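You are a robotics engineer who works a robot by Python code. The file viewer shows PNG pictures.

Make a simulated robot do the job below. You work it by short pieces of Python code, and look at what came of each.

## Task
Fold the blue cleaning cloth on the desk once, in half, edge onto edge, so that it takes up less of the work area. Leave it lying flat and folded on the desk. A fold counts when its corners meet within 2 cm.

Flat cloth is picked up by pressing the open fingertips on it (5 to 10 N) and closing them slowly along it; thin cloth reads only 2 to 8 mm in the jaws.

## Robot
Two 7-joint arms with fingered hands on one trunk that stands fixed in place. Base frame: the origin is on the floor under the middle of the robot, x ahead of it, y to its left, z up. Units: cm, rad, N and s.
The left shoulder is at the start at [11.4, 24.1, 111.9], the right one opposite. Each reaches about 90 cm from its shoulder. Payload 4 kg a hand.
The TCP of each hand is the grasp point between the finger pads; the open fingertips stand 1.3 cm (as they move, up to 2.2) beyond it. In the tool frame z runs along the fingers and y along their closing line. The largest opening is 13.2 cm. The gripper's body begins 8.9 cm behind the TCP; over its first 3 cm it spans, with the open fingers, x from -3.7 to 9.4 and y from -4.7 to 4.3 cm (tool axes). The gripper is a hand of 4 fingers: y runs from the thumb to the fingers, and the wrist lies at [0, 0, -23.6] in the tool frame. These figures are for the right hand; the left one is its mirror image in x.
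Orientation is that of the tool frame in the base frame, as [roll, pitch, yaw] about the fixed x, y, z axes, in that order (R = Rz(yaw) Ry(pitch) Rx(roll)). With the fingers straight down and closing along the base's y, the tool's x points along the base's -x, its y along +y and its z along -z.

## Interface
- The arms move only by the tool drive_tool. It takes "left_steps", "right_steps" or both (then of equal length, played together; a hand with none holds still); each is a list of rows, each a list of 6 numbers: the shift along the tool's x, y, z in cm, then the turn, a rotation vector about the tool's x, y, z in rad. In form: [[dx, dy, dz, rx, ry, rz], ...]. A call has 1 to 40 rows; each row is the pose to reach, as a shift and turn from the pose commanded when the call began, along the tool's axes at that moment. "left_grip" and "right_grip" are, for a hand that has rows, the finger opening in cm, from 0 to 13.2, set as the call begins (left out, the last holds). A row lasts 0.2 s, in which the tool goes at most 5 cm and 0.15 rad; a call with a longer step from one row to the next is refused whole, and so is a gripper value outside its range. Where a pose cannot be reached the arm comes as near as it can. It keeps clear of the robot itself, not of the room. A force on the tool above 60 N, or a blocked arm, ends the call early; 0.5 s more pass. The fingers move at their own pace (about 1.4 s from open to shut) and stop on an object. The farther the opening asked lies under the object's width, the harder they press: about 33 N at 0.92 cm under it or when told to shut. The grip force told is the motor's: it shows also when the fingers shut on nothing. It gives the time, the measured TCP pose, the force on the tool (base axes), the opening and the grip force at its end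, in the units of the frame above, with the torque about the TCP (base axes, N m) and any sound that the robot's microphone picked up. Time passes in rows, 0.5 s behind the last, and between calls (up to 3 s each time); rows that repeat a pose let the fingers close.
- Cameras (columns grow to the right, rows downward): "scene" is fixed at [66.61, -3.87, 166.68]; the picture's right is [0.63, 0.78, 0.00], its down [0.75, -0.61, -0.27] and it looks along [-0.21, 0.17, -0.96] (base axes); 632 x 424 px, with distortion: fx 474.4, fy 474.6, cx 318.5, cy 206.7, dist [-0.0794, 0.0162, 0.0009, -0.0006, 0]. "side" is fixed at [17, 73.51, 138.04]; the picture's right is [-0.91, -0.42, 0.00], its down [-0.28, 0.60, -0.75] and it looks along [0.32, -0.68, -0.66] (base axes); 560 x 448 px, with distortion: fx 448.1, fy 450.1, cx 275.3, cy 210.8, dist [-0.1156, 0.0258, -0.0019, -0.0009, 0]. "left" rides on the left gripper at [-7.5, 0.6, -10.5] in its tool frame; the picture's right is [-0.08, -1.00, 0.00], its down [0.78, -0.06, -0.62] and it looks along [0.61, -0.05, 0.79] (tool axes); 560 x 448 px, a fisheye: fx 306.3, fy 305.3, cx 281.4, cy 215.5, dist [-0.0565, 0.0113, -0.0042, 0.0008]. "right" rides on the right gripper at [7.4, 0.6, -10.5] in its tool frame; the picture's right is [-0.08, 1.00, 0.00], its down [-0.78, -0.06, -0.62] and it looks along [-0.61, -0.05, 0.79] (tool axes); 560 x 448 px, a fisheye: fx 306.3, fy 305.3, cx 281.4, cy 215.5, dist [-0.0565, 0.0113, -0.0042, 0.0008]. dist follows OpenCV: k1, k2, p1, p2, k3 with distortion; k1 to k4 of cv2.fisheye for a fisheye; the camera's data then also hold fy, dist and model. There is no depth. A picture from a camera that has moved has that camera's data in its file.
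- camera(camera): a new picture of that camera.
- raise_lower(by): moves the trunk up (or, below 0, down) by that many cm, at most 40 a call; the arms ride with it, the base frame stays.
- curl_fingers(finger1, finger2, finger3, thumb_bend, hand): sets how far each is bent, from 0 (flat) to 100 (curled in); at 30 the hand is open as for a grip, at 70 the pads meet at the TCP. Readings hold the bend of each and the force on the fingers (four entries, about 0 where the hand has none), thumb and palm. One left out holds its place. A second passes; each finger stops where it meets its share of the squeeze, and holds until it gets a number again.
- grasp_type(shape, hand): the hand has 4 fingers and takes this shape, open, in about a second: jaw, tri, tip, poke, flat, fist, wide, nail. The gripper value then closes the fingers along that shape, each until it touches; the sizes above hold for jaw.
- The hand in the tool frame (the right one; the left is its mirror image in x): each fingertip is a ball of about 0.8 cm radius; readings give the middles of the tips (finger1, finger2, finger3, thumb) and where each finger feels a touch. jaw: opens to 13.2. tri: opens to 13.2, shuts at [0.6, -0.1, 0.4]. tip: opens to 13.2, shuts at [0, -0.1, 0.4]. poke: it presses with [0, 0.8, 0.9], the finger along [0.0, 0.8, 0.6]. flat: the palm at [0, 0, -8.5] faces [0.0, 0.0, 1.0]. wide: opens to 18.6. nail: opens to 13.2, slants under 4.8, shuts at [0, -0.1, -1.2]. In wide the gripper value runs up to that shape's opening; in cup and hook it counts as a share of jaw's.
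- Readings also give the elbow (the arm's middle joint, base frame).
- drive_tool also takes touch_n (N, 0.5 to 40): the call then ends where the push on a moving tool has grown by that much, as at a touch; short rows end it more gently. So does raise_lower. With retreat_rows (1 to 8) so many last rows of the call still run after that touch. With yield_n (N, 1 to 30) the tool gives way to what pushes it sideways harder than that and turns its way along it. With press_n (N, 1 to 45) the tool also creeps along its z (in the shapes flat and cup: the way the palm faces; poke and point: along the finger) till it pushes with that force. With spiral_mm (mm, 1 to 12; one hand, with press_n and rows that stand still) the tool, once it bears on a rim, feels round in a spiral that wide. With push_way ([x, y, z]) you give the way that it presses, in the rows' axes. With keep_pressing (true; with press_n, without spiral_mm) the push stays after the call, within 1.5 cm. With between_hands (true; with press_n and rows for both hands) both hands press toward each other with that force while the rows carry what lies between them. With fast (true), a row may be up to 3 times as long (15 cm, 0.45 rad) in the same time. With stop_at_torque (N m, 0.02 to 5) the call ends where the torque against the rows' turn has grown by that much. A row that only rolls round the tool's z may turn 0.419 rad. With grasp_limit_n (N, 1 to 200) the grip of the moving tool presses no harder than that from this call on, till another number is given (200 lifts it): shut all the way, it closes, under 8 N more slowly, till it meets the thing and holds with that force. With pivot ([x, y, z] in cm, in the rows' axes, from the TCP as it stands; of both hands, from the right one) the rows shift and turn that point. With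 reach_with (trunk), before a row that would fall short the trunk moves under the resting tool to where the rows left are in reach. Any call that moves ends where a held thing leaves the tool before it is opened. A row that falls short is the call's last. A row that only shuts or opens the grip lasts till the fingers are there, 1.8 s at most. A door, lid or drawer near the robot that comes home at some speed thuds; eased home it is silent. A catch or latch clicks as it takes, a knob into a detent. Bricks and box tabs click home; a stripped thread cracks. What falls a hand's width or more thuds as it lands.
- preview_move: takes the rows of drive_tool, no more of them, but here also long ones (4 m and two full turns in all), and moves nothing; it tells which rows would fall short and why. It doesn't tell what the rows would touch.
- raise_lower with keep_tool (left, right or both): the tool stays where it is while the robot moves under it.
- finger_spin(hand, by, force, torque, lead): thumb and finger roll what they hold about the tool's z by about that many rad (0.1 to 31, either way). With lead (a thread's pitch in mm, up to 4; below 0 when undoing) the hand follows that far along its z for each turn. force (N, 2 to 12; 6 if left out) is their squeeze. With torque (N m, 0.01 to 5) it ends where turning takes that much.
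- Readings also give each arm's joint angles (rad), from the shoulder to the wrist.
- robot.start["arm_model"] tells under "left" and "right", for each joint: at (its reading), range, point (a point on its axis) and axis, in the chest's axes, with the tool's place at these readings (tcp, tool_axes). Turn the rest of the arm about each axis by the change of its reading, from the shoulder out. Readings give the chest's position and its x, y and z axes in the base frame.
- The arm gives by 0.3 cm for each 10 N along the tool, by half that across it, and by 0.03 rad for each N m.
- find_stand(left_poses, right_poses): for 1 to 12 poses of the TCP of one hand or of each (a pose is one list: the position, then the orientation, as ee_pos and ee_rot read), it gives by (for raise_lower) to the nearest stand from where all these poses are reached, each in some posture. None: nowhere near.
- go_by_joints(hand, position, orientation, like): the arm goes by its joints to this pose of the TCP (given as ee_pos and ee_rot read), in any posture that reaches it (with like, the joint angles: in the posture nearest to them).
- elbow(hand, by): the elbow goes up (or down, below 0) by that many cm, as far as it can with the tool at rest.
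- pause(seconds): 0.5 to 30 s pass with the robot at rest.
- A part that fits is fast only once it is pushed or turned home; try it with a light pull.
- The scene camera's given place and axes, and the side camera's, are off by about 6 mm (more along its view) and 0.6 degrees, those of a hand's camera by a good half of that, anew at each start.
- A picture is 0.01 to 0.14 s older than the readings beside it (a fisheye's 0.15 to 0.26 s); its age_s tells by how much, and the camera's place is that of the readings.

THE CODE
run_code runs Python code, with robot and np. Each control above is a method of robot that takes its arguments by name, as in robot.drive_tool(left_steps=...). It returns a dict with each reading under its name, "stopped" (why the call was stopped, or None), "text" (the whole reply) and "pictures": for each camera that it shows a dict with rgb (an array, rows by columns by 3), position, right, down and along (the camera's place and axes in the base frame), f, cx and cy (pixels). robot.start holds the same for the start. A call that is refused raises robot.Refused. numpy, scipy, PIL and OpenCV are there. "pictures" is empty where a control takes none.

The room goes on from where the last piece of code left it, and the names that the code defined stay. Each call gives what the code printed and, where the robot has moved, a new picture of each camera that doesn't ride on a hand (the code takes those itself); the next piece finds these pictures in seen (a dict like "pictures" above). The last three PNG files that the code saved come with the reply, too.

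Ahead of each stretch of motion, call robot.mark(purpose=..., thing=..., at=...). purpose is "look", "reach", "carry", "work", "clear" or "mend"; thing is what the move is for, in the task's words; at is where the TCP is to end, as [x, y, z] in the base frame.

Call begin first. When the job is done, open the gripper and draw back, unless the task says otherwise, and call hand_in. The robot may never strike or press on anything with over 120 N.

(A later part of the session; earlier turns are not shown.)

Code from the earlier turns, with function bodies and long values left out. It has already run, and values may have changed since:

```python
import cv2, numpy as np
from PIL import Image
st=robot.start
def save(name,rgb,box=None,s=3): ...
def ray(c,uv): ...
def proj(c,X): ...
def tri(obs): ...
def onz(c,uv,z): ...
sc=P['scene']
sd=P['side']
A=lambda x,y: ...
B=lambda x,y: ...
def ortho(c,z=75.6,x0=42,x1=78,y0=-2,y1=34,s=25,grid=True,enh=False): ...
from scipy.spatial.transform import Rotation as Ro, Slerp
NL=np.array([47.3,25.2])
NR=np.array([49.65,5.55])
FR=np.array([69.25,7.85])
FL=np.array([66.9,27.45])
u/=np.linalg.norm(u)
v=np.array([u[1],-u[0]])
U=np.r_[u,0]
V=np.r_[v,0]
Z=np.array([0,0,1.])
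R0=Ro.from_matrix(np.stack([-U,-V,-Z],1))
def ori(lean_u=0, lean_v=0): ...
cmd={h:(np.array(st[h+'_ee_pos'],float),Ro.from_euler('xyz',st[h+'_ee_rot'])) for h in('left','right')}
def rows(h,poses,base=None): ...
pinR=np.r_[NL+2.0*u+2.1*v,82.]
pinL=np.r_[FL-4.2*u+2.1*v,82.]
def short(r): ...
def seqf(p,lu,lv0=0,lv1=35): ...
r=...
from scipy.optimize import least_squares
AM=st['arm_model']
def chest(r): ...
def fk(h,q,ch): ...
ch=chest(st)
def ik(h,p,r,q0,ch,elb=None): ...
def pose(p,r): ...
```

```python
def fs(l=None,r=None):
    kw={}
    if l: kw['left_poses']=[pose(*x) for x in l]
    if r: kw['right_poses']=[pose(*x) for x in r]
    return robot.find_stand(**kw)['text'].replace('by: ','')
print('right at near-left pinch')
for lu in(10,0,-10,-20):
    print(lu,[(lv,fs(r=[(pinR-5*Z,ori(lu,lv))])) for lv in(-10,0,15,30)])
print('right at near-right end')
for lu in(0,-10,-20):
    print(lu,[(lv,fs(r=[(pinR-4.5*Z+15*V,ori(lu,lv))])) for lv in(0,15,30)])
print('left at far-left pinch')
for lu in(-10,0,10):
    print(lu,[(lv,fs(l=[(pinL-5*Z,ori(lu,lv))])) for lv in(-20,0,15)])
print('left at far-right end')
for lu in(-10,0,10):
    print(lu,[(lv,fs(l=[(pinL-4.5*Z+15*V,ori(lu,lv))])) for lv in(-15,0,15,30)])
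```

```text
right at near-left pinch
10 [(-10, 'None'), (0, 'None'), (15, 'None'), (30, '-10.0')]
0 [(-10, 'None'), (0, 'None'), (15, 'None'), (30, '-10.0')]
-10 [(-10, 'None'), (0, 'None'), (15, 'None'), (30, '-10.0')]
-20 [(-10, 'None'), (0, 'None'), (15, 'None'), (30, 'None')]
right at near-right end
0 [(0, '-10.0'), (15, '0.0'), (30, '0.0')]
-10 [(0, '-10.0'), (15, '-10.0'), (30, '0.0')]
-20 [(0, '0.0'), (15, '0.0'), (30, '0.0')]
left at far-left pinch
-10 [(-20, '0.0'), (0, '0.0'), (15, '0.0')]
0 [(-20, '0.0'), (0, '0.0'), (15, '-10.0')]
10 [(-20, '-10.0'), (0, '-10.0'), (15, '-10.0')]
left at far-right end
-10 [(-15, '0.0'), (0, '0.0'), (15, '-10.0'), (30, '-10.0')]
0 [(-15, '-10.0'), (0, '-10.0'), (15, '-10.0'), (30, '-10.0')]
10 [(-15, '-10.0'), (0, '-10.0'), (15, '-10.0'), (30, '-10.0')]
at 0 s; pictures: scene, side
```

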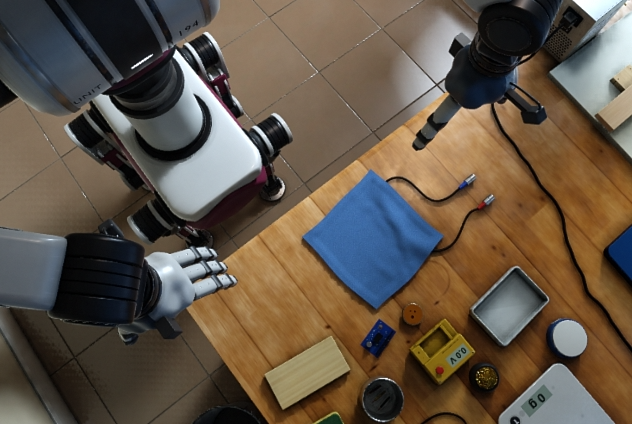

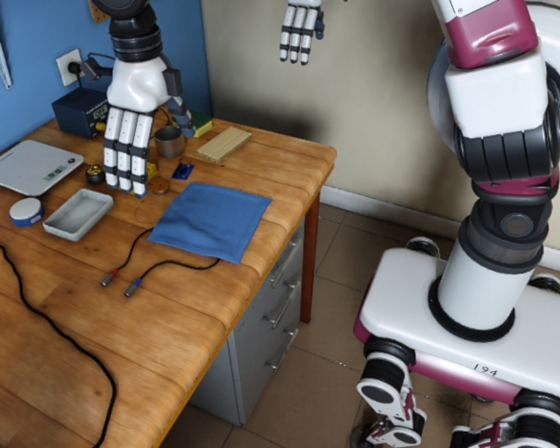

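```python
def ori2(yaw=0,lean_u=0,lean_v=0):
    a=Ro.from_rotvec(np.cross(Z,U)*np.radians(lean_u)); b=Ro.from_rotvec(np.cross(Z,V)*np.radians(lean_v))
    return b*a*Ro.from_rotvec(Z*np.radians(yaw))*R0
pN=pinR-5*Z;pF=pinL-5*Z
print('right at far-left pinch')
for yaw in(0,180):
  for lu in(15,0,-15,-30):
    print(yaw,lu,[(lv,fs(r=[(pF,ori2(yaw,lu,lv))])) for lv in(0,8,15,25)])
print('right at near-left pinch')
for yaw in(0,180):
  for lu in(30,15,0):
    print(yaw,lu,[(lv,fs(r=[(pN,ori2(yaw,lu,lv))])) for lv in(0,10,20,25)])
print('left at near-left, near-right')
for yaw in(0,180):
  for lu in(0,-15,-30):
    print(yaw,lu,fs(l=[(pN,ori2(yaw,lu,0))]),[(lv,fs(l=[(pN+15*V,ori2(yaw,lu,lv))])) for lv in(0,15,30)])
```

```text
right at far-left pinch
0 15 [(0, 'None'), (8, 'None'), (15, 'None'), (25, 'None')]
0 0 [(0, 'None'), (8, 'None'), (15, 'None'), (25, '-10.0')]
0 -15 [(0, 'None'), (8, 'None'), (15, 'None'), (25, 'None')]
0 -30 [(0, 'None'), (8, 'None'), (15, 'None'), (25, 'None')]
180 15 [(0, 'None'), (8, 'None'), (15, 'None'), (25, 'None')]
180 0 [(0, 'None'), (8, 'None'), (15, 'None'), (25, 'None')]
180 -15 [(0, 'None'), (8, 'None'), (15, 'None'), (25, 'None')]
180 -30 [(0, 'None'), (8, 'None'), (15, 'None'), (25, '-10.0')]
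right at near-left pinch
0 30 [(0, 'None'), (10, 'None'), (20, 'None'), (25, '-10.0')]
0 15 [(0, 'None'), (10, 'None'), (20, '-10.0'), (25, '-10.0')]
0 0 [(0, 'None'), (10, 'None'), (20, 'None'), (25, '-10.0')]
180 30 [(0, 'None'), (10, 'None'), (20, 'None'), (25, 'None')]
180 15 [(0, 'None'), (10, 'None'), (20, 'None'), (25, '-10.0')]
180 0 [(0, 'None'), (10, 'None'), (20, '-10.0'), (25, '-10.0')]
left at near-left, near-right
0 0 0.0 [(0, '0.0'), (15, '0.0'), (30, '0.0')]
0 -15 0.0 [(0, '0.0'), (15, '0.0'), (30, '0.0')]
0 -30 0.0 [(0, '0.0'), (15, '0.0'), (30, '0.0')]
180 0 0.0 [(0, '0.0'), (15, '0.0'), (30, '-10.0')]
180 -15 0.0 [(0, '0.0'), (15, '0.0'), (30, '0.0')]
180 -30 0.0 [(0, '0.0'), (15, '0.0'), (30, '-10.0')]
at 0 s; pictures: scene, side
```

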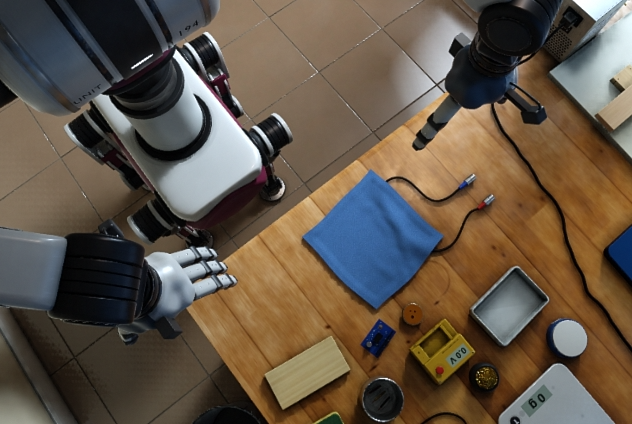

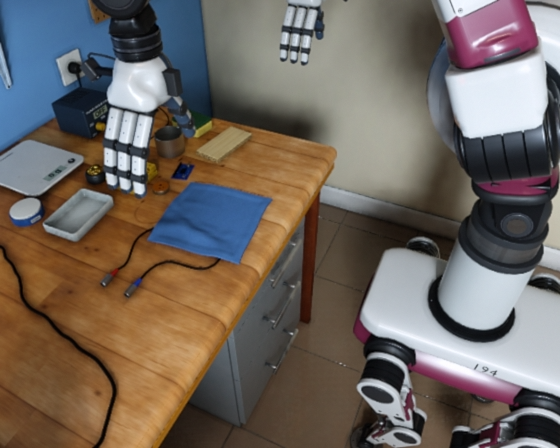

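```python
X=np.array([1.,0,0]);Y=np.array([0,1.,0])
Rf=Ro.from_matrix(np.stack([-Y,-X,-Z],1))   # thumb far, fingers near, cameras outward
def of(yaw=0,back=0,out=0):
    # back: wrist toward the robot; out: wrist toward +y
    return Ro.from_rotvec(Z*np.radians(yaw))*Ro.from_rotvec(-Y*np.radians(back))*Ro.from_rotvec(-X*np.radians(out))*Rf
C0=np.r_[(NL+NR+FR+FL)/4,0];C1=np.array([57.6,9.6,0])
d0=C0+6.3*V+77.3*Z; d1=C1-6.3*Y+77.3*Z
print(C0,d0,d1)
def fold(y): return [(np.array([65.3,y,82]),of()),(np.array([65.3,y,77.3]),of()),(np.array([58,y,84]),of(0,15)),(np.array([50.3,y,78]),of(0,30)),(np.array([47,y,90]),of(0,15))]
sR=[(d0+5*Z,of(6.6)),(d0,of(6.6)),(d1,of())]+fold(2.3); sL=fold(16.9)
print(fs(r=sR),fs(l=sL),fs(l=sL,r=sR[3:]))
for i,x in enumerate(sR): print('R',i,fs(r=[x]))
for i,x in enumerate(sL): print('L',i,fs(l=[x]))
print(short(robot.preview_move(right_steps=rows('right',sR))))
print(short(robot.preview_move(left_steps=rows('left',sL))))
```

```text
[58.275  16.5125  0.    ] [59.00137331 10.25451456 77.3       ] [57.6  3.3 77.3]
-10.0 0.0 0.0
R 0 -10.0
R 1 -10.0
R 2 -10.0
R 3 -10.0
R 4 -10.0
R 5 0.0
R 6 0.0
R 7 0.0
L 0 -10.0
L 1 -10.0
L 2 0.0
L 3 0.0
L 4 0.0
every row is in reach
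left hand would fall short: row 5 (row 5: joint 1 at its end (1 is at the shoulder); short by 0.9 cm and 0.017 rad; another posture of the arm reaches the last pose; with reach_with the robot looks for a place from which the rows
at 0 s; pictures: scene, side
```

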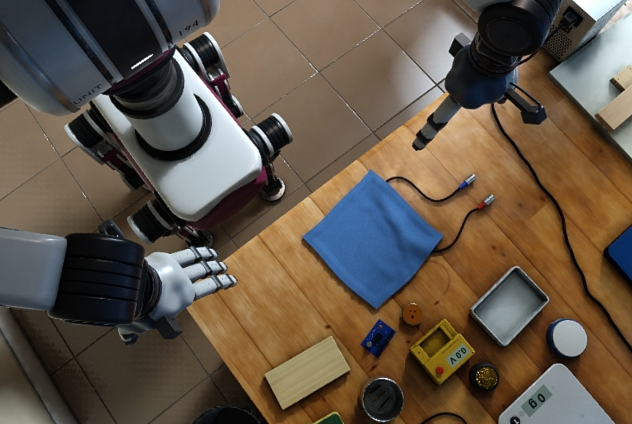

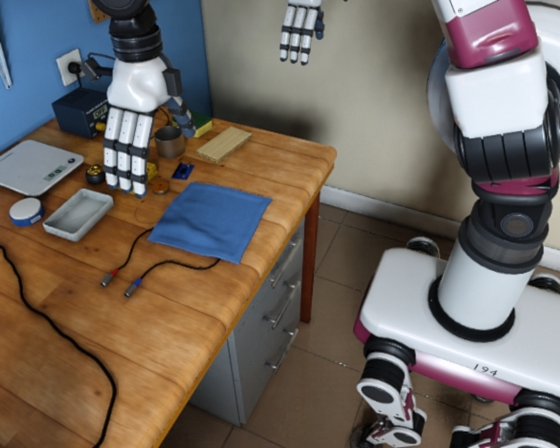

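```python
l0=cmd['left']
for yl,yr in[(16.9,2.3),(16.4,2.8),(17.5,3.3)]:
    sR=[(d0+5*Z,of(6.6)),(d0,of(6.6)),(d1,of())]+fold(yr)[:4]; sL=[l0,l0,l0]+fold(yl)[:4]
    print(short(robot.preview_move(left_steps=rows('left',sL),right_steps=rows('right',sR))))
for h,s in(('right',sR),('left',sL)):
    q=np.array(st[h+'_joint angles'])
    for p,r in s:
        q,e=ik(h,p,r,q,ch);pts=fk(h,q,ch)[2];print(h,p.round(1),q.round(2),round(e,2),pts[3].round(0),pts[5].round(0))
```

```text
every row is in reach
left hand would fall short: row 4, 5 (row 4: the arm would meet the robot's body; short by 0.5 cm and 0.035 rad; another posture of the arm reaches the last pose; with reach_with the robot looks for a place from which the rows are
every row is in reach
right [59.  10.3 82.3] [ 2.11 -0.22  0.9   1.13  2.2   1.08  0.98] 0.0 [ 44. -14. 119.] [ 59.  10. 106.]
right [59.  10.3 77.3] [ 2.01 -0.25  0.85  1.08  2.17  1.02  0.98] 0.0 [ 44. -13. 116.] [ 59.  10. 101.]
right [57.6  3.3 77.3] [ 2.12 -0.09  0.78  1.38  2.14  0.89  1.14] 0.0 [ 45. -19. 120.] [ 58.   3. 101.]
right [65.3  3.3 82. ] [ 2.06 -0.12  0.85  1.01  2.22  1.12  0.88] 0.0 [ 45. -18. 118.] [ 65.   3. 106.]
right [65.3  3.3 77.3] [ 1.97 -0.14  0.82  0.96  2.2   1.07  0.87] 0.0 [ 45. -17. 115.] [ 65.   3. 101.]
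right [58.   3.3 84. ] [ 2.39 -0.12  0.73  1.66  1.93  0.71  1.48] 0.0 [ 41. -18. 128.] [ 52.   3. 107.]
right [50.3  3.3 78. ] [ 2.24 -0.18  0.79  2.    1.08  0.96  2.38] 0.0 [ 43. -16. 123.] [38.  3. 98.]
left [ 54.6  32.6 102.2] [ 2.95 -0.07 -0.31  1.79  0.24 -0.96  1.18] 0.0 [ 29.  23. 142.] [ 55.  33. 126.]
left [ 54.6  32.6 102.2] [ 2.95 -0.07 -0.31  1.79  0.24 -0.96  1.18] 0.0 [ 29.  23. 142.] [ 55.  33. 126.]
left [ 54.6  32.6 102.2] [ 2.95 -0.07 -0.31  1.79  0.24 -0.96  1.18] 0.0 [ 29.  23. 142.] [ 55.  33. 126.]
left [65.3 17.5 82. ] [ 2.33 -0.4  -0.34  1.39  0.68 -0.84  2.83] 0.0 [ 41.  12. 125.] [ 65.  18. 106.]
left [65.3 17.5 77.3] [ 2.23 -0.39 -0.33  1.35  0.69 -0.77  2.83] 0.0 [ 42.  12. 122.] [ 65.  18. 101.]
left [58.  17.5 84. ] [ 2.65 -0.25  0.02  1.98  0.7  -0.19  2.67] 0.0 [ 36.  16. 134.] [ 52.  18. 107.]
left [50.3 17.5 78. ] [ 2.46 -0.03  0.23  2.36  0.35  0.71  2.92] 0.0 [ 41.  22. 130.] [38. 18. 98.]
at 0 s; pictures: scene, side
```

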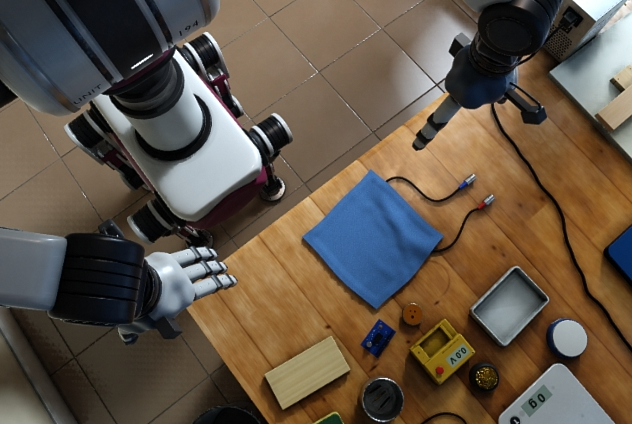

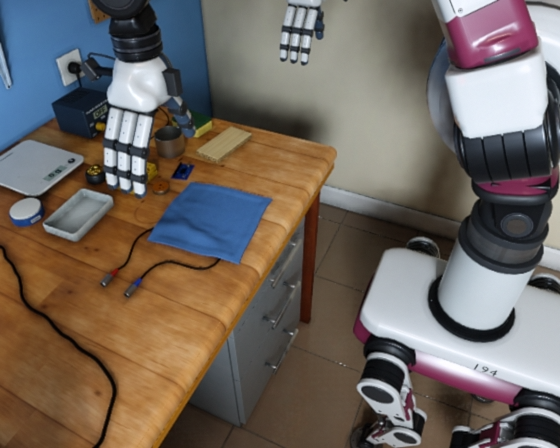

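```python
def ss(t): return t*t*(3-2*t)
def ease(n,a=0.25):
    t=(np.arange(n)+.5)/n;w=np.minimum(1,np.minimum(t,1-t)/a);return np.cumsum(w)/w.sum()
def bez(P,t):
    P=[np.array(p,float) for p in P]
    while len(P)>1: P=[a*(1-t)+b*t for a,b in zip(P[:-1],P[1:])]
    return P[0]
def path(h,ctrl,r1,n):
    p0,r0=cmd[h];S=Slerp([0,1],Ro.concatenate([r0,r1]))
    return [(bez([p0]+list(ctrl),t),S(min(t,1))) for t in ease(n)]
def show(r,hs=('left','right')):
    print('t',r['time_s'],'stopped',r['stopped'],[ (k,v) for k,v in r.items() if 'sound' in k])
    for h in hs:
        print(h,r[h+'_ee_pos'],r[h+'_ee_rot'],'F',r[h+'_force'],'w',r[h+'_grip_width'],'gf',r[h+'_grasp_force'],'ff',r[h+'_finger forces'],'tips',r[h+'_fingertips'])
def meas(r,h): return (np.array(r[h+'_ee_pos'],float),Ro.from_euler('xyz',r[h+'_ee_rot']))
def drive(left=None,right=None,**kw):
    global last
    a={}
    if left: a['left_steps']=rows('left',left)
    if right: a['right_steps']=rows('right',right)
    r=robot.drive_tool(**a,**kw);last=r
    for h,s in(('left',left),('right',right)):
        if s: cmd[h]=meas(r,h) if (r['stopped'] or 'press_n' in kw) else s[-1]
    return r
hov=np.array([d0[0],d0[1],81.])
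pp=path('right',[hov+[-1,-5,12],hov],of(6.6),17)
print(short(robot.preview_move(right_steps=rows('right',pp))))
robot.mark(purpose='reach',thing='blue cleaning cloth',at=[float(d0[0]),float(d0[1]),77.6])
r=drive(right=pp,right_grip=9.0);print(r['text'])
pr=robot.camera(camera='right')['pictures']['right'];save('a.png',pr['rgb'],None,2)
```

```text
every row is in reach
time_s: 3.9
left_ee_pos: [54.61, 32.64, 102.23]
left_ee_rot: [3.141, 0.0, 3.141]
left_force: [0.3, -0.3, -0.1]
left_torque: [0.02, -0.01, 0.0]
left_grip_width: 13.18
left_grasp_force: 0.1
left_shape: jaw
left_bend: [30.0, 30.0, 30.0, 30.0]
left_finger forces: [0.1, 0.1, 0.0, 0.0, 0.1, 0.1]
left_fingertips: [[-2.33, 7.39, 0.52], [0.04, 7.41, 0.52], [2.29, 7.41, 0.52], [-0.03, -7.6, 0.37]]
left_joint angles: [2.941, -0.07, -0.312, 1.78, 0.237, -0.962, 1.176]
left_elbow: [29.19, 22.42, 141.53]
right_ee_pos: [59.01, 10.28, 81.12]
right_ee_rot: [-3.139, -0.001, -1.461]
right_force: [0.4, -0.1, -0.1]
right_torque: [0.0, 0.03, -0.01]
right_grip_width: 8.91
right_grasp_force: 0.1
right_shape: jaw
right_bend: [43.0, 43.0, 43.0, 43.0]
right_finger forces: [0.0, 0.1, 0.1, 0.0, 0.0, 0.0]
right_fingertips: [[2.3, 5.32, 0.45], [0.0, 5.24, 0.53], [-2.24, 5.37, 0.48], [0.01, -5.37, 0.35]]
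right_joint angles: [2.0, -0.18, 1.021, 1.114, 2.018, 1.15, 1.037]
right_elbow: [44.42, -15.14, 116.05]
right joints allow a turn about the tool's z of: [1.571, -4.014]
trunk travel left (down, up): [-13.4, 21.7]
chest position: [9.46, -0.0, 112.41]
chest axes: [[0.9691, 0.0, -0.2468], [0.0, 1.0, 0.0], [0.2468, 0.0, 0.9691]]
at 4 s; pictures: scene, side, a.png
```

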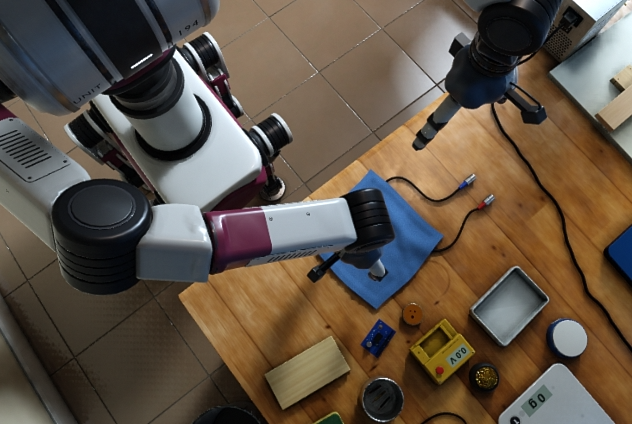

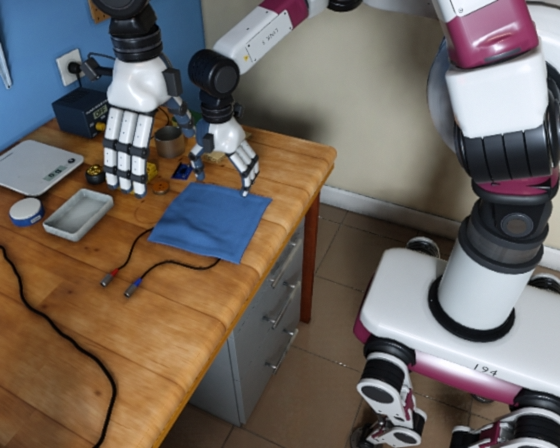

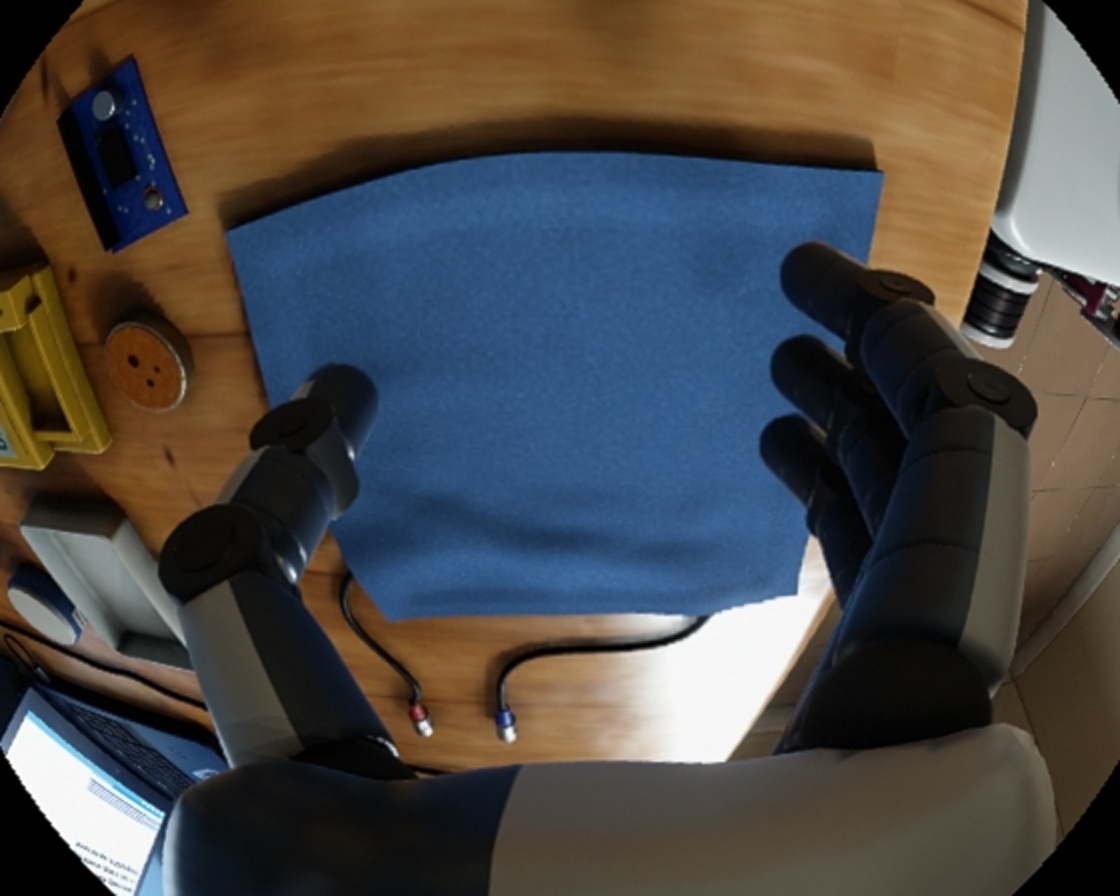

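```python
H=lambda x,y:((x+.5)/2-.5,(y+.5)/2-.5)
for k,uv in dict(FR=(227,232),NR=(883,172),NL=(797,595),FL=(390,620)).items():
    print(k,onz(pr,H(*uv),75.6).round(2),tri([(pr,H(*uv)),(sc,pts_[0]),(sd,pts_[1])]) if (pts_:={'NL':(A(453,146),B(797,570)),'NR':(A(110,487),B(962,243)),'FR':(A(483,846),B(555,162)),'FL':(A(819,481),B(338,451))}[k]) else 0)
p0,r0=cmd['right']
zs=[80.3,79.4,78.6,78.0,77.6,77.3,77.0,76.8,76.6,76.4,76.2,76.0,75.8,75.6]
r=drive(right=[(np.r_[p0[:2],z],r0) for z in zs],touch_n=2.5);show(r,['right'])
```

```text
FR [69.3   7.91 75.6 ] (array([69.26219681,  7.86910208, 75.65112834]), [0.02, 0.1, 0.11])
NR [50.07  5.44 75.6 ] (array([49.79074972,  5.42670872, 75.64555598]), [0.27, 0.17, 0.21])
NL [47.66 24.56 75.6 ] (array([47.3020496 , 25.10014259, 75.37585513]), [0.17, 0.21, 0.19])
FL [66.79 27.   75.6 ] (array([66.92095836, 27.34342977, 75.44046095]), [0.06, 0.17, 0.12])
t 7.0 stopped stopped in row 11 (right hand): the force on the tool changed by as much as was asked; the commanded pose now lies on the row's line, as far along as the tool got []
right [59.01, 10.28, 76.73] [3.14, -0.001, -1.459] F [1.1, 0.3, 2.2] w 8.9 gf 0.0 ff [0.1, 0.0, 0.1, 0.0, 0.0, 0.0] tips [[2.3, 5.32, 0.45], [0.0, 5.24, 0.53], [-2.24, 5.37, 0.48], [0.01, -5.37, 0.35]]
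at 7 s; pictures: scene, side
```

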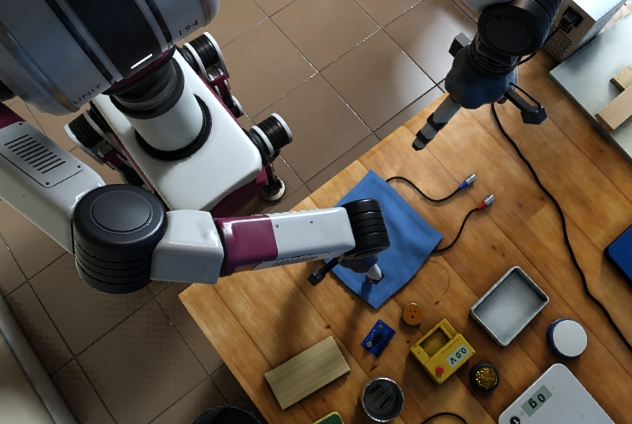

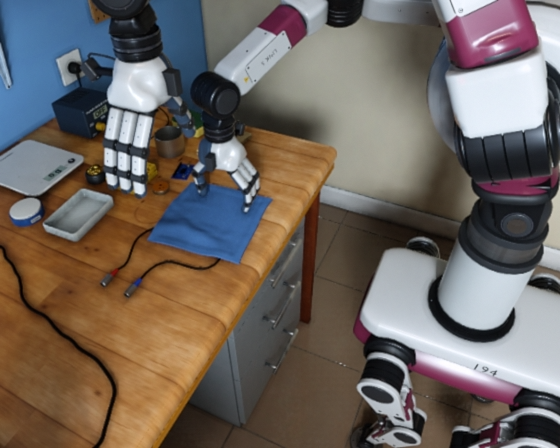

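```python
z=cmd['right'][0][2]
tgt=np.array([57.7,3.4,z])
robot.mark(purpose='work',thing='blue cleaning cloth',at=[float(a) for a in tgt])
pp=[cmd['right']]*2+path('right',[tgt],of(),13)
r=drive(right=pp,press_n=4.5);show(r,['right'])
pr=robot.camera(camera='right')['pictures']['right'];save('a.png',pr['rgb'],None,2)
pl=robot.camera(camera='left')['pictures']['left'];save('b.png',pl['rgb'],None,2)
```

```text
t 10.3 stopped None []
right [57.61, 3.69, 76.71] [3.138, 0.003, -1.566] F [-0.3, 1.2, 3.5] w 9.0 gf 0.0 ff [0.0, 0.0, 0.1, 0.0, 0.0, 0.1] tips [[2.3, 5.32, 0.45], [0.0, 5.24, 0.53], [-2.24, 5.37, 0.48], [-0.04, -5.47, 0.29]]
at 10 s; pictures: scene, side, a.png, b.png
```

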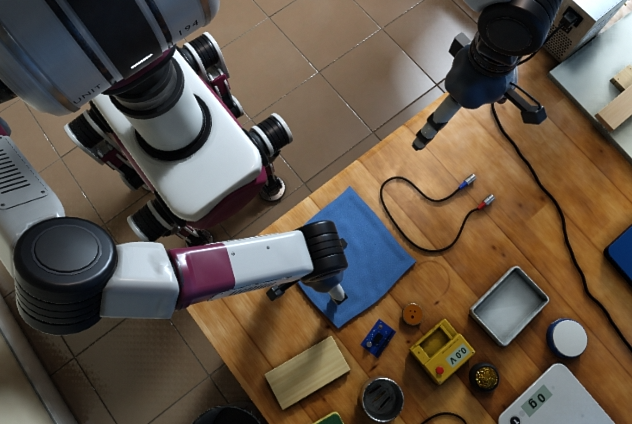

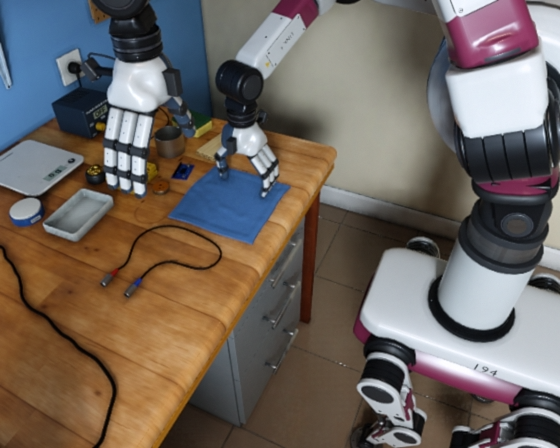

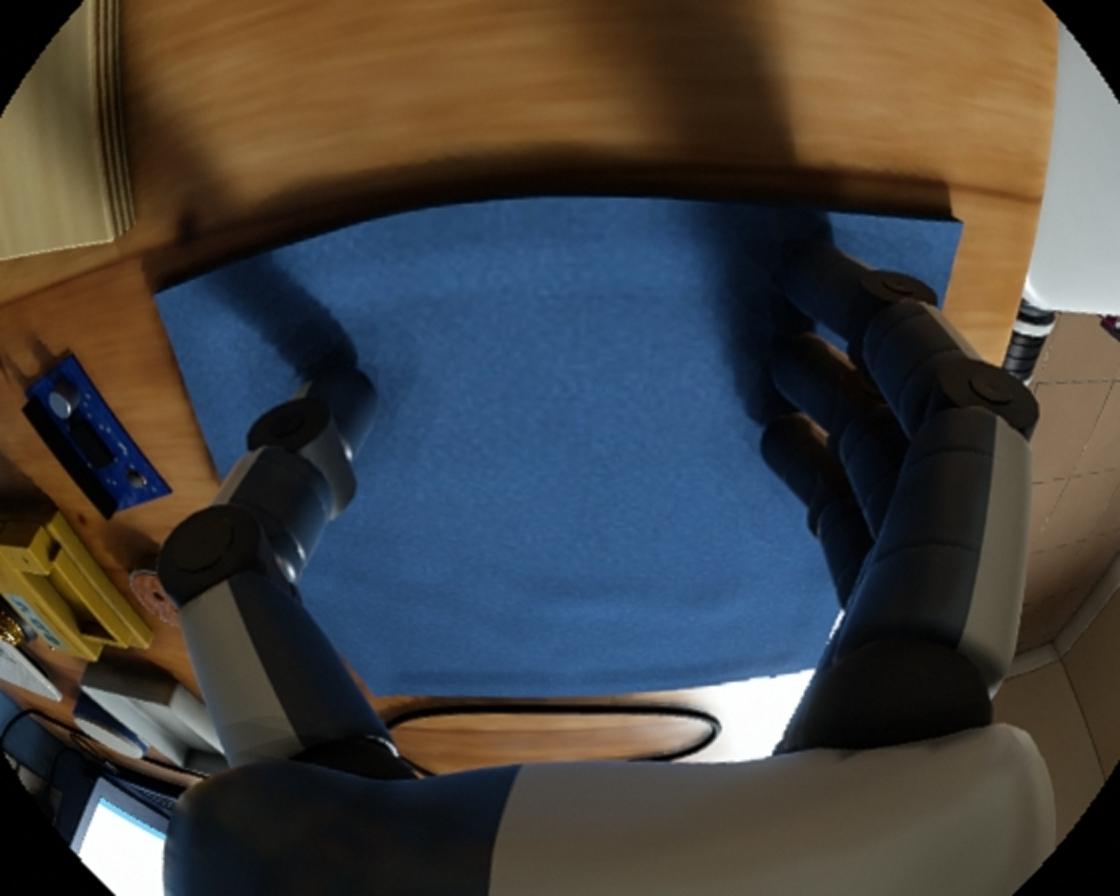

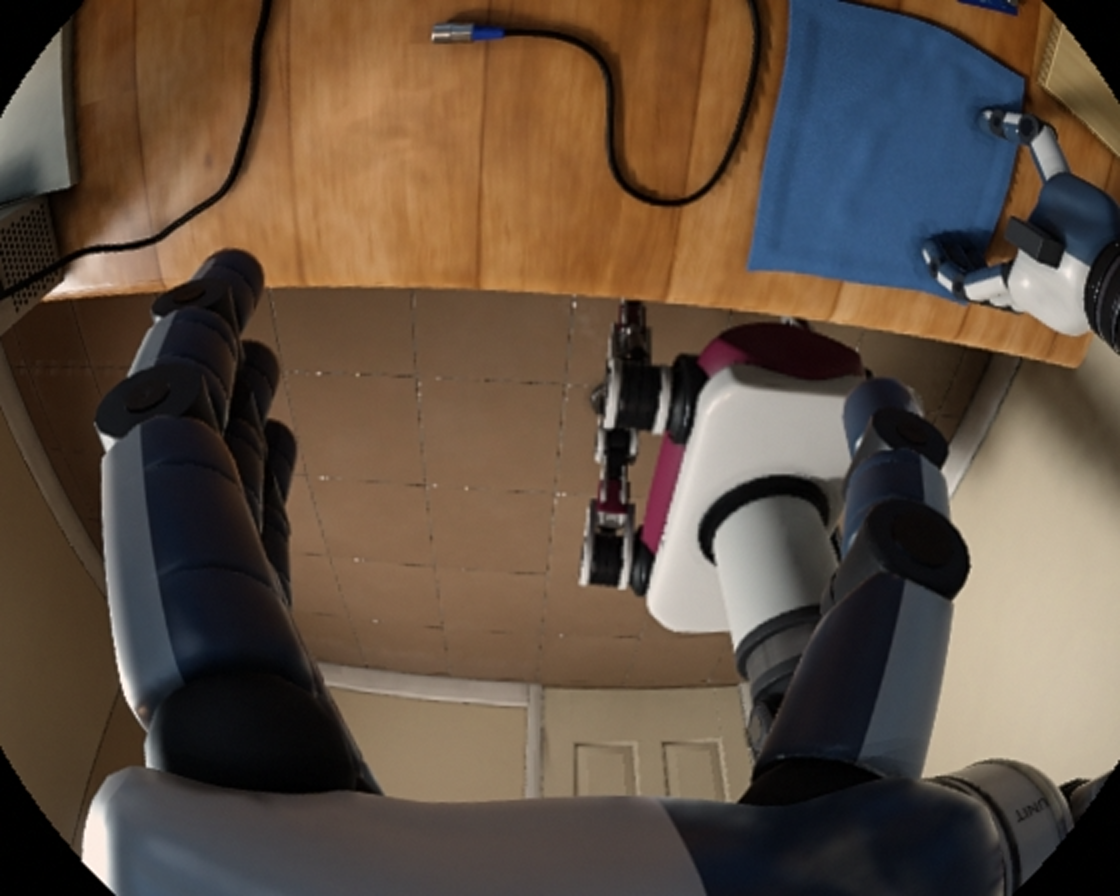

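```python
sc=seen['scene'];sd=seen['side']
kw=dict(z=75.55,x0=43,x1=75,y0=-5,y1=27,s=24)
Image.fromarray(np.hstack([ortho(sc,**kw),ortho(sd,**kw)])).save('a.png')
Image.fromarray(np.hstack([ortho(pl,**kw),ortho(pr,**kw)])).save('b.png')
for k,uv in dict(FR=(153,295),NR=(963,221),FL=(375,697)).items(): print(k,onz(pr,H(*uv),75.55).round(2))
```

```text
FR [6.745e+01 7.000e-02 7.555e+01]
NR [48.26 -0.32 75.55]
FL [67.05 19.15 75.55]
at 10 s; pictures: a.png, b.png
```

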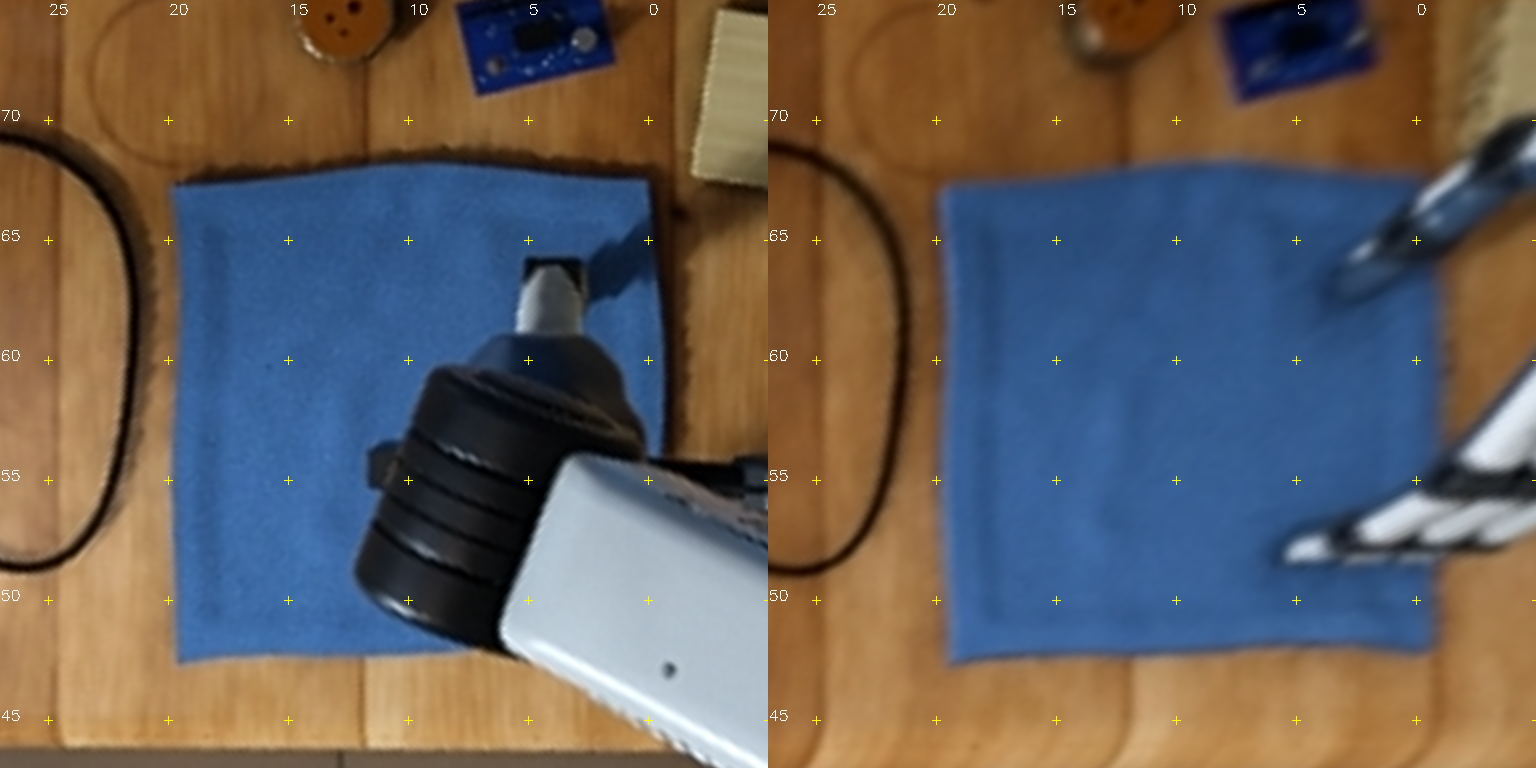

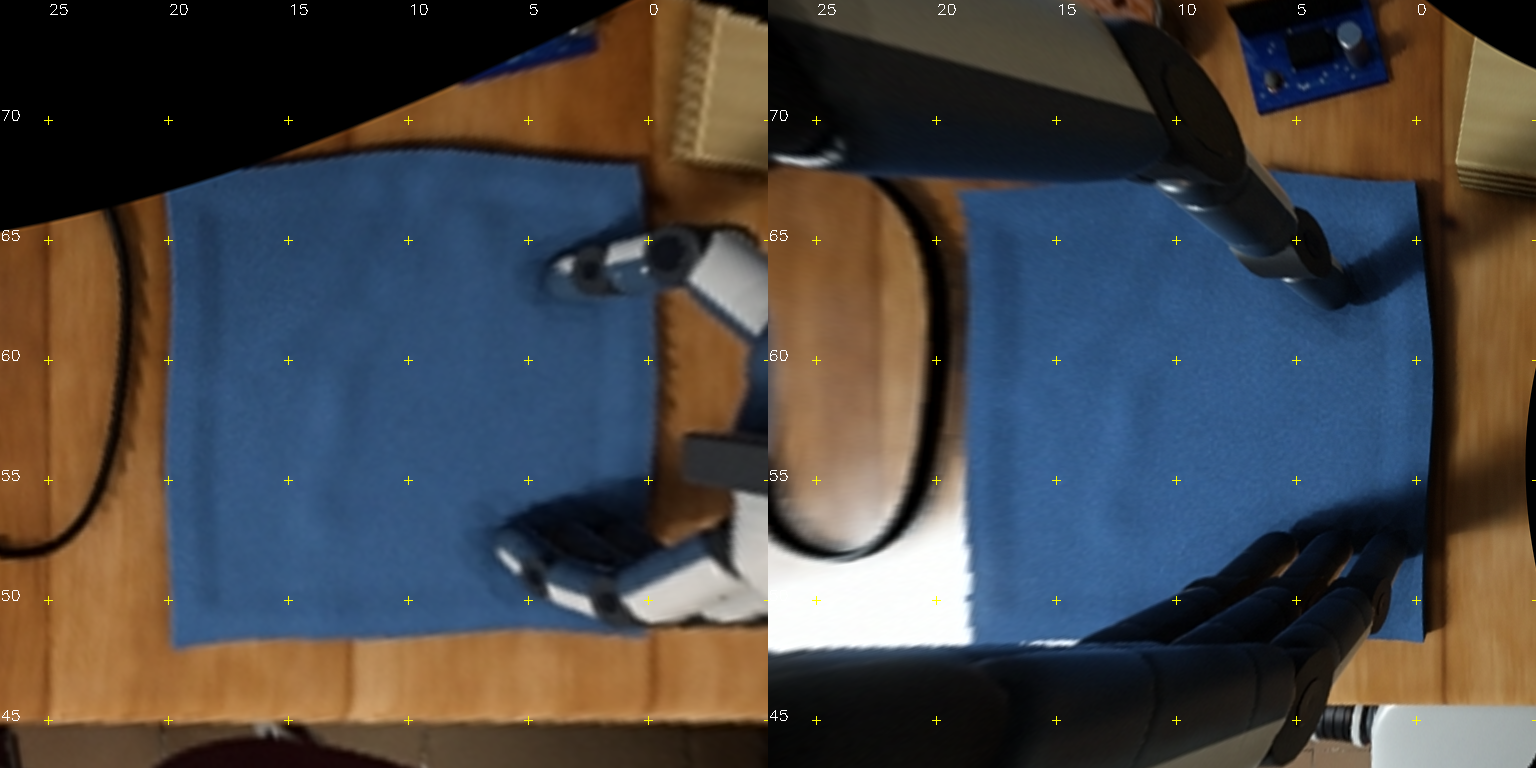

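```python
Rp=of(0.5,-1.3)
hR=np.array([64.9,2.6,80.3]);hL=np.array([64.75,17.2,80.3])
n=17
pR=path('right',[cmd['right'][0]+[0,0,5],hR+[-1,0,1],hR],Rp,n)
pL=path('left',[hL+[-1,5,11],hL],Rp,n)
def arc(p,n=None): return [(p-3.7*Z,Rp),(p+[-2,0,1],of(0,4)),(p+[-7.3,0,3.5],of(0,15)),(p+[-12,0,1],of(0,25)),(p+[-15,0,-2.5],of(0,30))]
t=short(robot.preview_move(left_steps=rows('left',pL+arc(hL)),right_steps=rows('right',pR+arc(hR))));print(t)
if t.startswith('every row'):
    robot.mark(purpose='reach',thing='blue cleaning cloth',at=[64.75,17.2,76.7])
    r=drive(left=pL,right=pR,left_grip=3.2);show(r);print(r['left_joint angles'],r['left_elbow'],r['right_joint angles'],r['chest position'])
    pr=robot.camera(camera='right')['pictures']['right'];save('a.png',pr['rgb'],None,2)
    pl=robot.camera(camera='left')['pictures']['left'];save('b.png',pl['rgb'],None,2)
```

```text
every row is in reach
t 14.0 stopped None []
left [64.9, 17.07, 80.34] [3.117, 0.002, -1.56] F [0.4, -0.8, -0.7] w 3.18 gf 0.1 ff [0.0, 0.1, 0.0, 0.0, 0.0, 0.1] tips [[-2.34, 2.35, 0.53], [0.03, 2.43, 0.5], [2.31, 2.35, 0.5], [-0.02, -2.55, 0.34]]
right [65.03, 2.35, 80.06] [3.124, -0.003, -1.562] F [-0.4, -0.1, 0.7] w 8.95 gf 0.0 ff [0.0, 0.0, 0.0, 0.0, 0.0, 0.0] tips [[2.3, 5.32, 0.45], [0.0, 5.24, 0.53], [-2.24, 5.37, 0.48], [-0.04, -5.47, 0.29]]
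[2.335, -0.29, -0.169, 1.372, 0.422, -0.78, 3.009] [41.76, 14.74, 125.06] [1.963, -0.047, 1.004, 1.021, 2.03, 1.185, 0.925] [9.51, 0.05, 112.2]
at 14 s; pictures: scene, side, a.png, b.png
```

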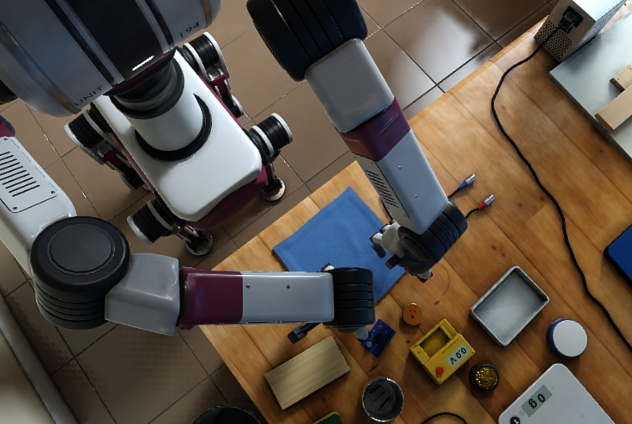

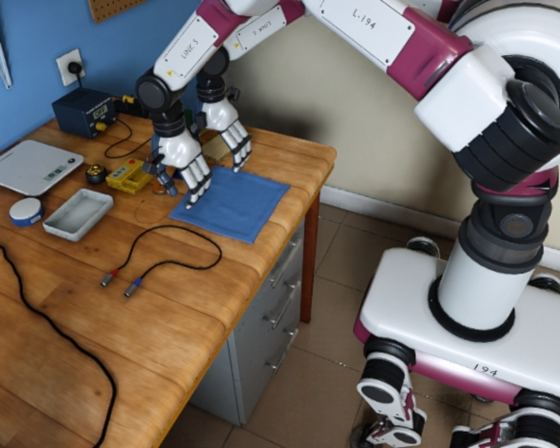

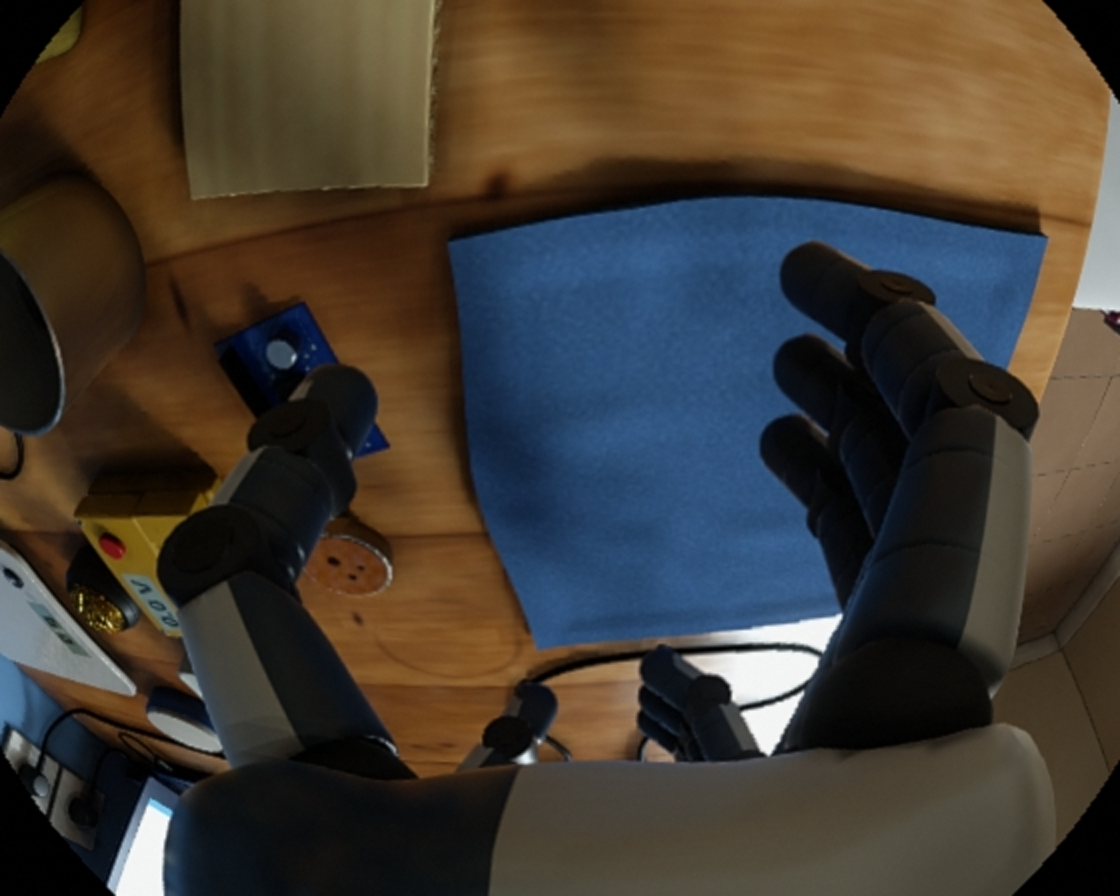

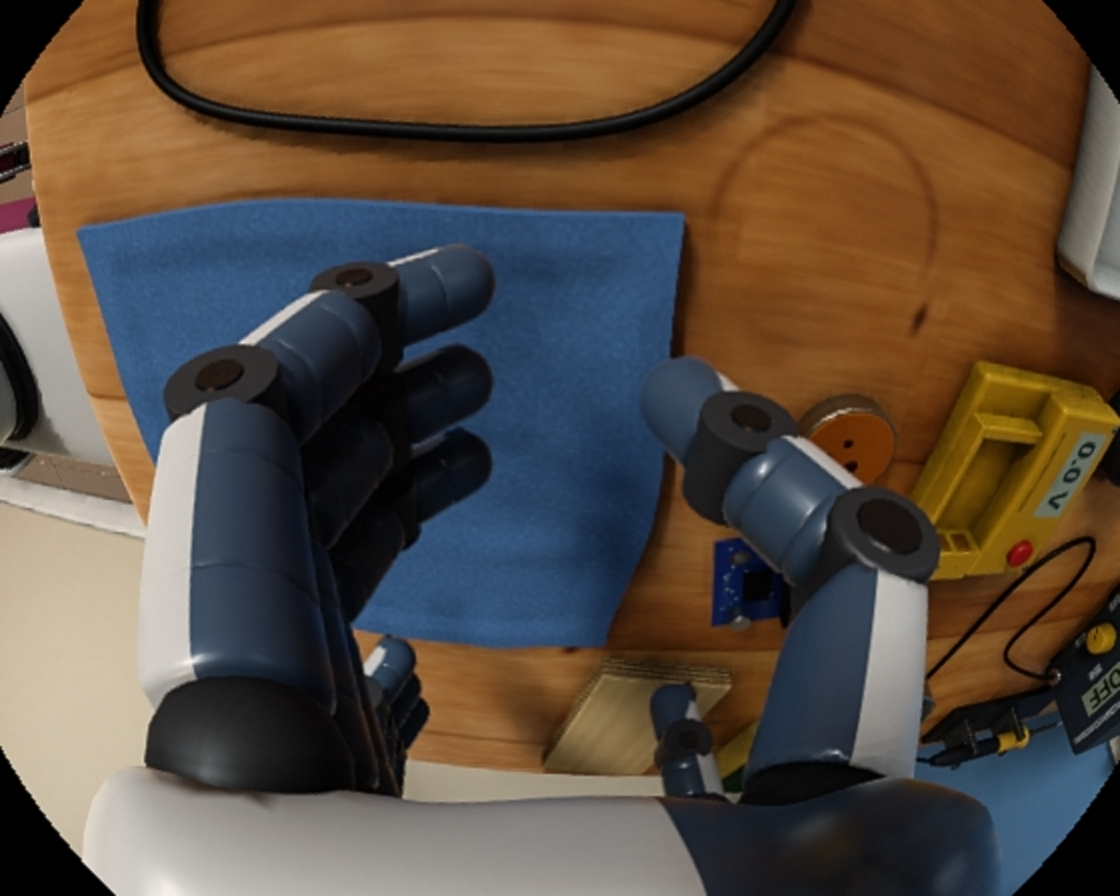

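```python
def tipsw(r,h):
    p,R_=meas(r,h);return p+R_.apply(np.array(r[h+'_fingertips']))
print('L tips',tipsw(r,'left').round(2).tolist(),(proj(pl,tipsw(r,'left'))*2+.5).round(0).tolist())
print('R tips',tipsw(r,'right').round(2).tolist(),(proj(pr,tipsw(r,'right'))*2+.5).round(0).tolist())
for k,uv in dict(FL=(685,213),e=(676,300),NL=(78,231),FR=(606,645)).items(): print('l',k,onz(pl,H(*uv),75.55).round(2))
for k,uv in dict(FR=(448,243),e=(459,320),NR=(1047,237),FL=(538,650)).items(): print('r',k,onz(pr,H(*uv),75.55).round(2))
sc=seen['scene'];sd=seen['side']
def foldpath(p0,xe,ze,back,n=30,hgt=7.0):
    out=[]
    for t in ease(n):
        a=np.pi*t;x=(p0[0]+xe)/2+(p0[0]-xe)/2*np.cos(a);z=p0[2]+(ze-p0[2])*t+hgt*np.sin(a)
        out.append((np.array([x,p0[1],z]),of(0.5,-1.3+(back+1.3)*t)))
    return out
for b in(20,30,40):
    a=[(hL-3.6*Z,Rp)]+foldpath(hL-3.6*Z,50,77.8,b);c=[(hR-3.6*Z,Rp)]+foldpath(hR-3.6*Z,50,77.8,b)
    print(b,short(robot.preview_move(left_steps=rows('left',a),right_steps=rows('right',c))))
```

```text
L tips [[62.51, 19.39, 79.87], [62.46, 17.01, 79.9], [62.56, 14.74, 79.89], [67.44, 17.12, 79.94]] [[457.0, 287.0], [455.0, 385.0], [461.0, 463.0], [681.0, 402.0]]
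R tips [[59.72, 0.0, 79.71], [59.78, 2.3, 79.62], [59.63, 4.54, 79.67], [70.49, 2.44, 79.67]] [[810.0, 289.0], [794.0, 378.0], [786.0, 453.0], [332.0, 415.0]]
l FL [67.64 20.15 75.55]
l e [67.83 17.56 75.55]
l NL [47.68 19.56 75.55]
l FR [68.22  0.15 75.55]
r FR [6.786e+01 6.000e-02 7.555e+01]
r e [67.91  2.39 75.55]
r NR [48.42 -0.37 75.55]
r FL [67.39 19.44 75.55]
20 every row is in reach
30 every row is in reach
40 every row is in reach
at 14 s; pictures: scene, side
```

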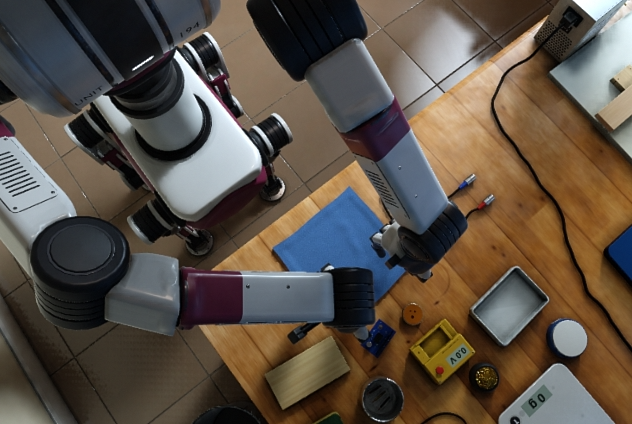

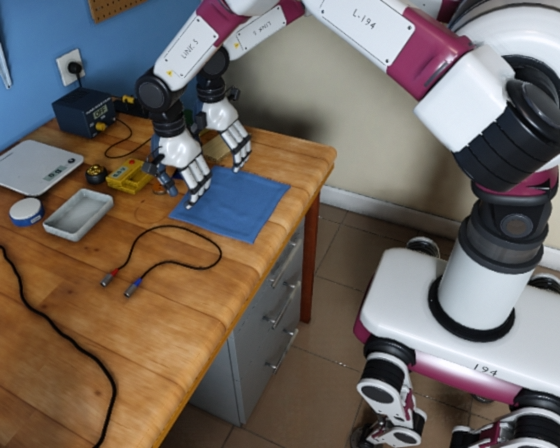

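```python
for h in('left','right'): cmd[h]=meas(last,h)
gL=np.array([64.9,17.25,77.0]);gR=np.array([65.0,2.55,77.0])
r=drive(left=path('left',[gL],Rp,7),right=path('right',[gR],Rp,7),right_grip=3.2);show(r)
robot.mark(purpose='work',thing='blue cleaning cloth',at=[64.9,17.25,76.6])
r=drive(left=[cmd['left']]*6,right=[cmd['right']]*6,press_n=7);show(r)
def hands(s=2):
    global pl,pr
    pr=robot.camera(camera='right')['pictures']['right'];save('a.png',pr['rgb'],None,s)
    pl=robot.camera(camera='left')['pictures']['left'];save('b.png',pl['rgb'],None,s)
hands()
```

```text
t 15.9 stopped None []
left [64.82, 17.23, 76.97] [3.124, -0.005, -1.56] F [-0.3, -0.4, -1.4] w 3.18 gf 0.0 ff [0.1, 0.0, 0.0, 0.0, 0.0, 0.0] tips [[-2.34, 2.35, 0.53], [0.03, 2.43, 0.5], [2.31, 2.35, 0.5], [-0.02, -2.55, 0.34]]
right [64.97, 2.58, 76.91] [3.119, 0.004, -1.564] F [-0.8, 0.3, 0.0] w 3.05 gf 0.1 ff [0.1, 0.0, 0.1, 0.0, 0.0, 0.0] tips [[2.33, 2.19, 0.49], [0.1, 2.25, 0.44], [-2.31, 2.17, 0.46], [-0.01, -2.28, 0.26]]
t 17.2 stopped None []
left [64.84, 17.38, 76.6] [3.125, -0.005, -1.56] F [-0.1, -0.3, 8.5] w 3.22 gf 0.1 ff [0.0, 0.1, 0.0, 0.0, 0.0, 0.0] tips [[-2.34, 2.35, 0.53], [0.03, 2.43, 0.5], [2.31, 2.35, 0.5], [-0.02, -2.55, 0.34]]
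right [64.88, 2.51, 76.64] [3.122, 0.005, -1.563] F [0.6, -0.7, 7.3] w 3.18 gf 0.1 ff [0.0, 0.0, 0.1, 0.1, 0.0, 0.1] tips [[2.37, 2.38, 0.55], [0.01, 2.25, 0.47], [-2.23, 2.41, 0.49], [0.06, -2.49, 0.38]]
at 17 s; pictures: scene, side, a.png, b.png
```

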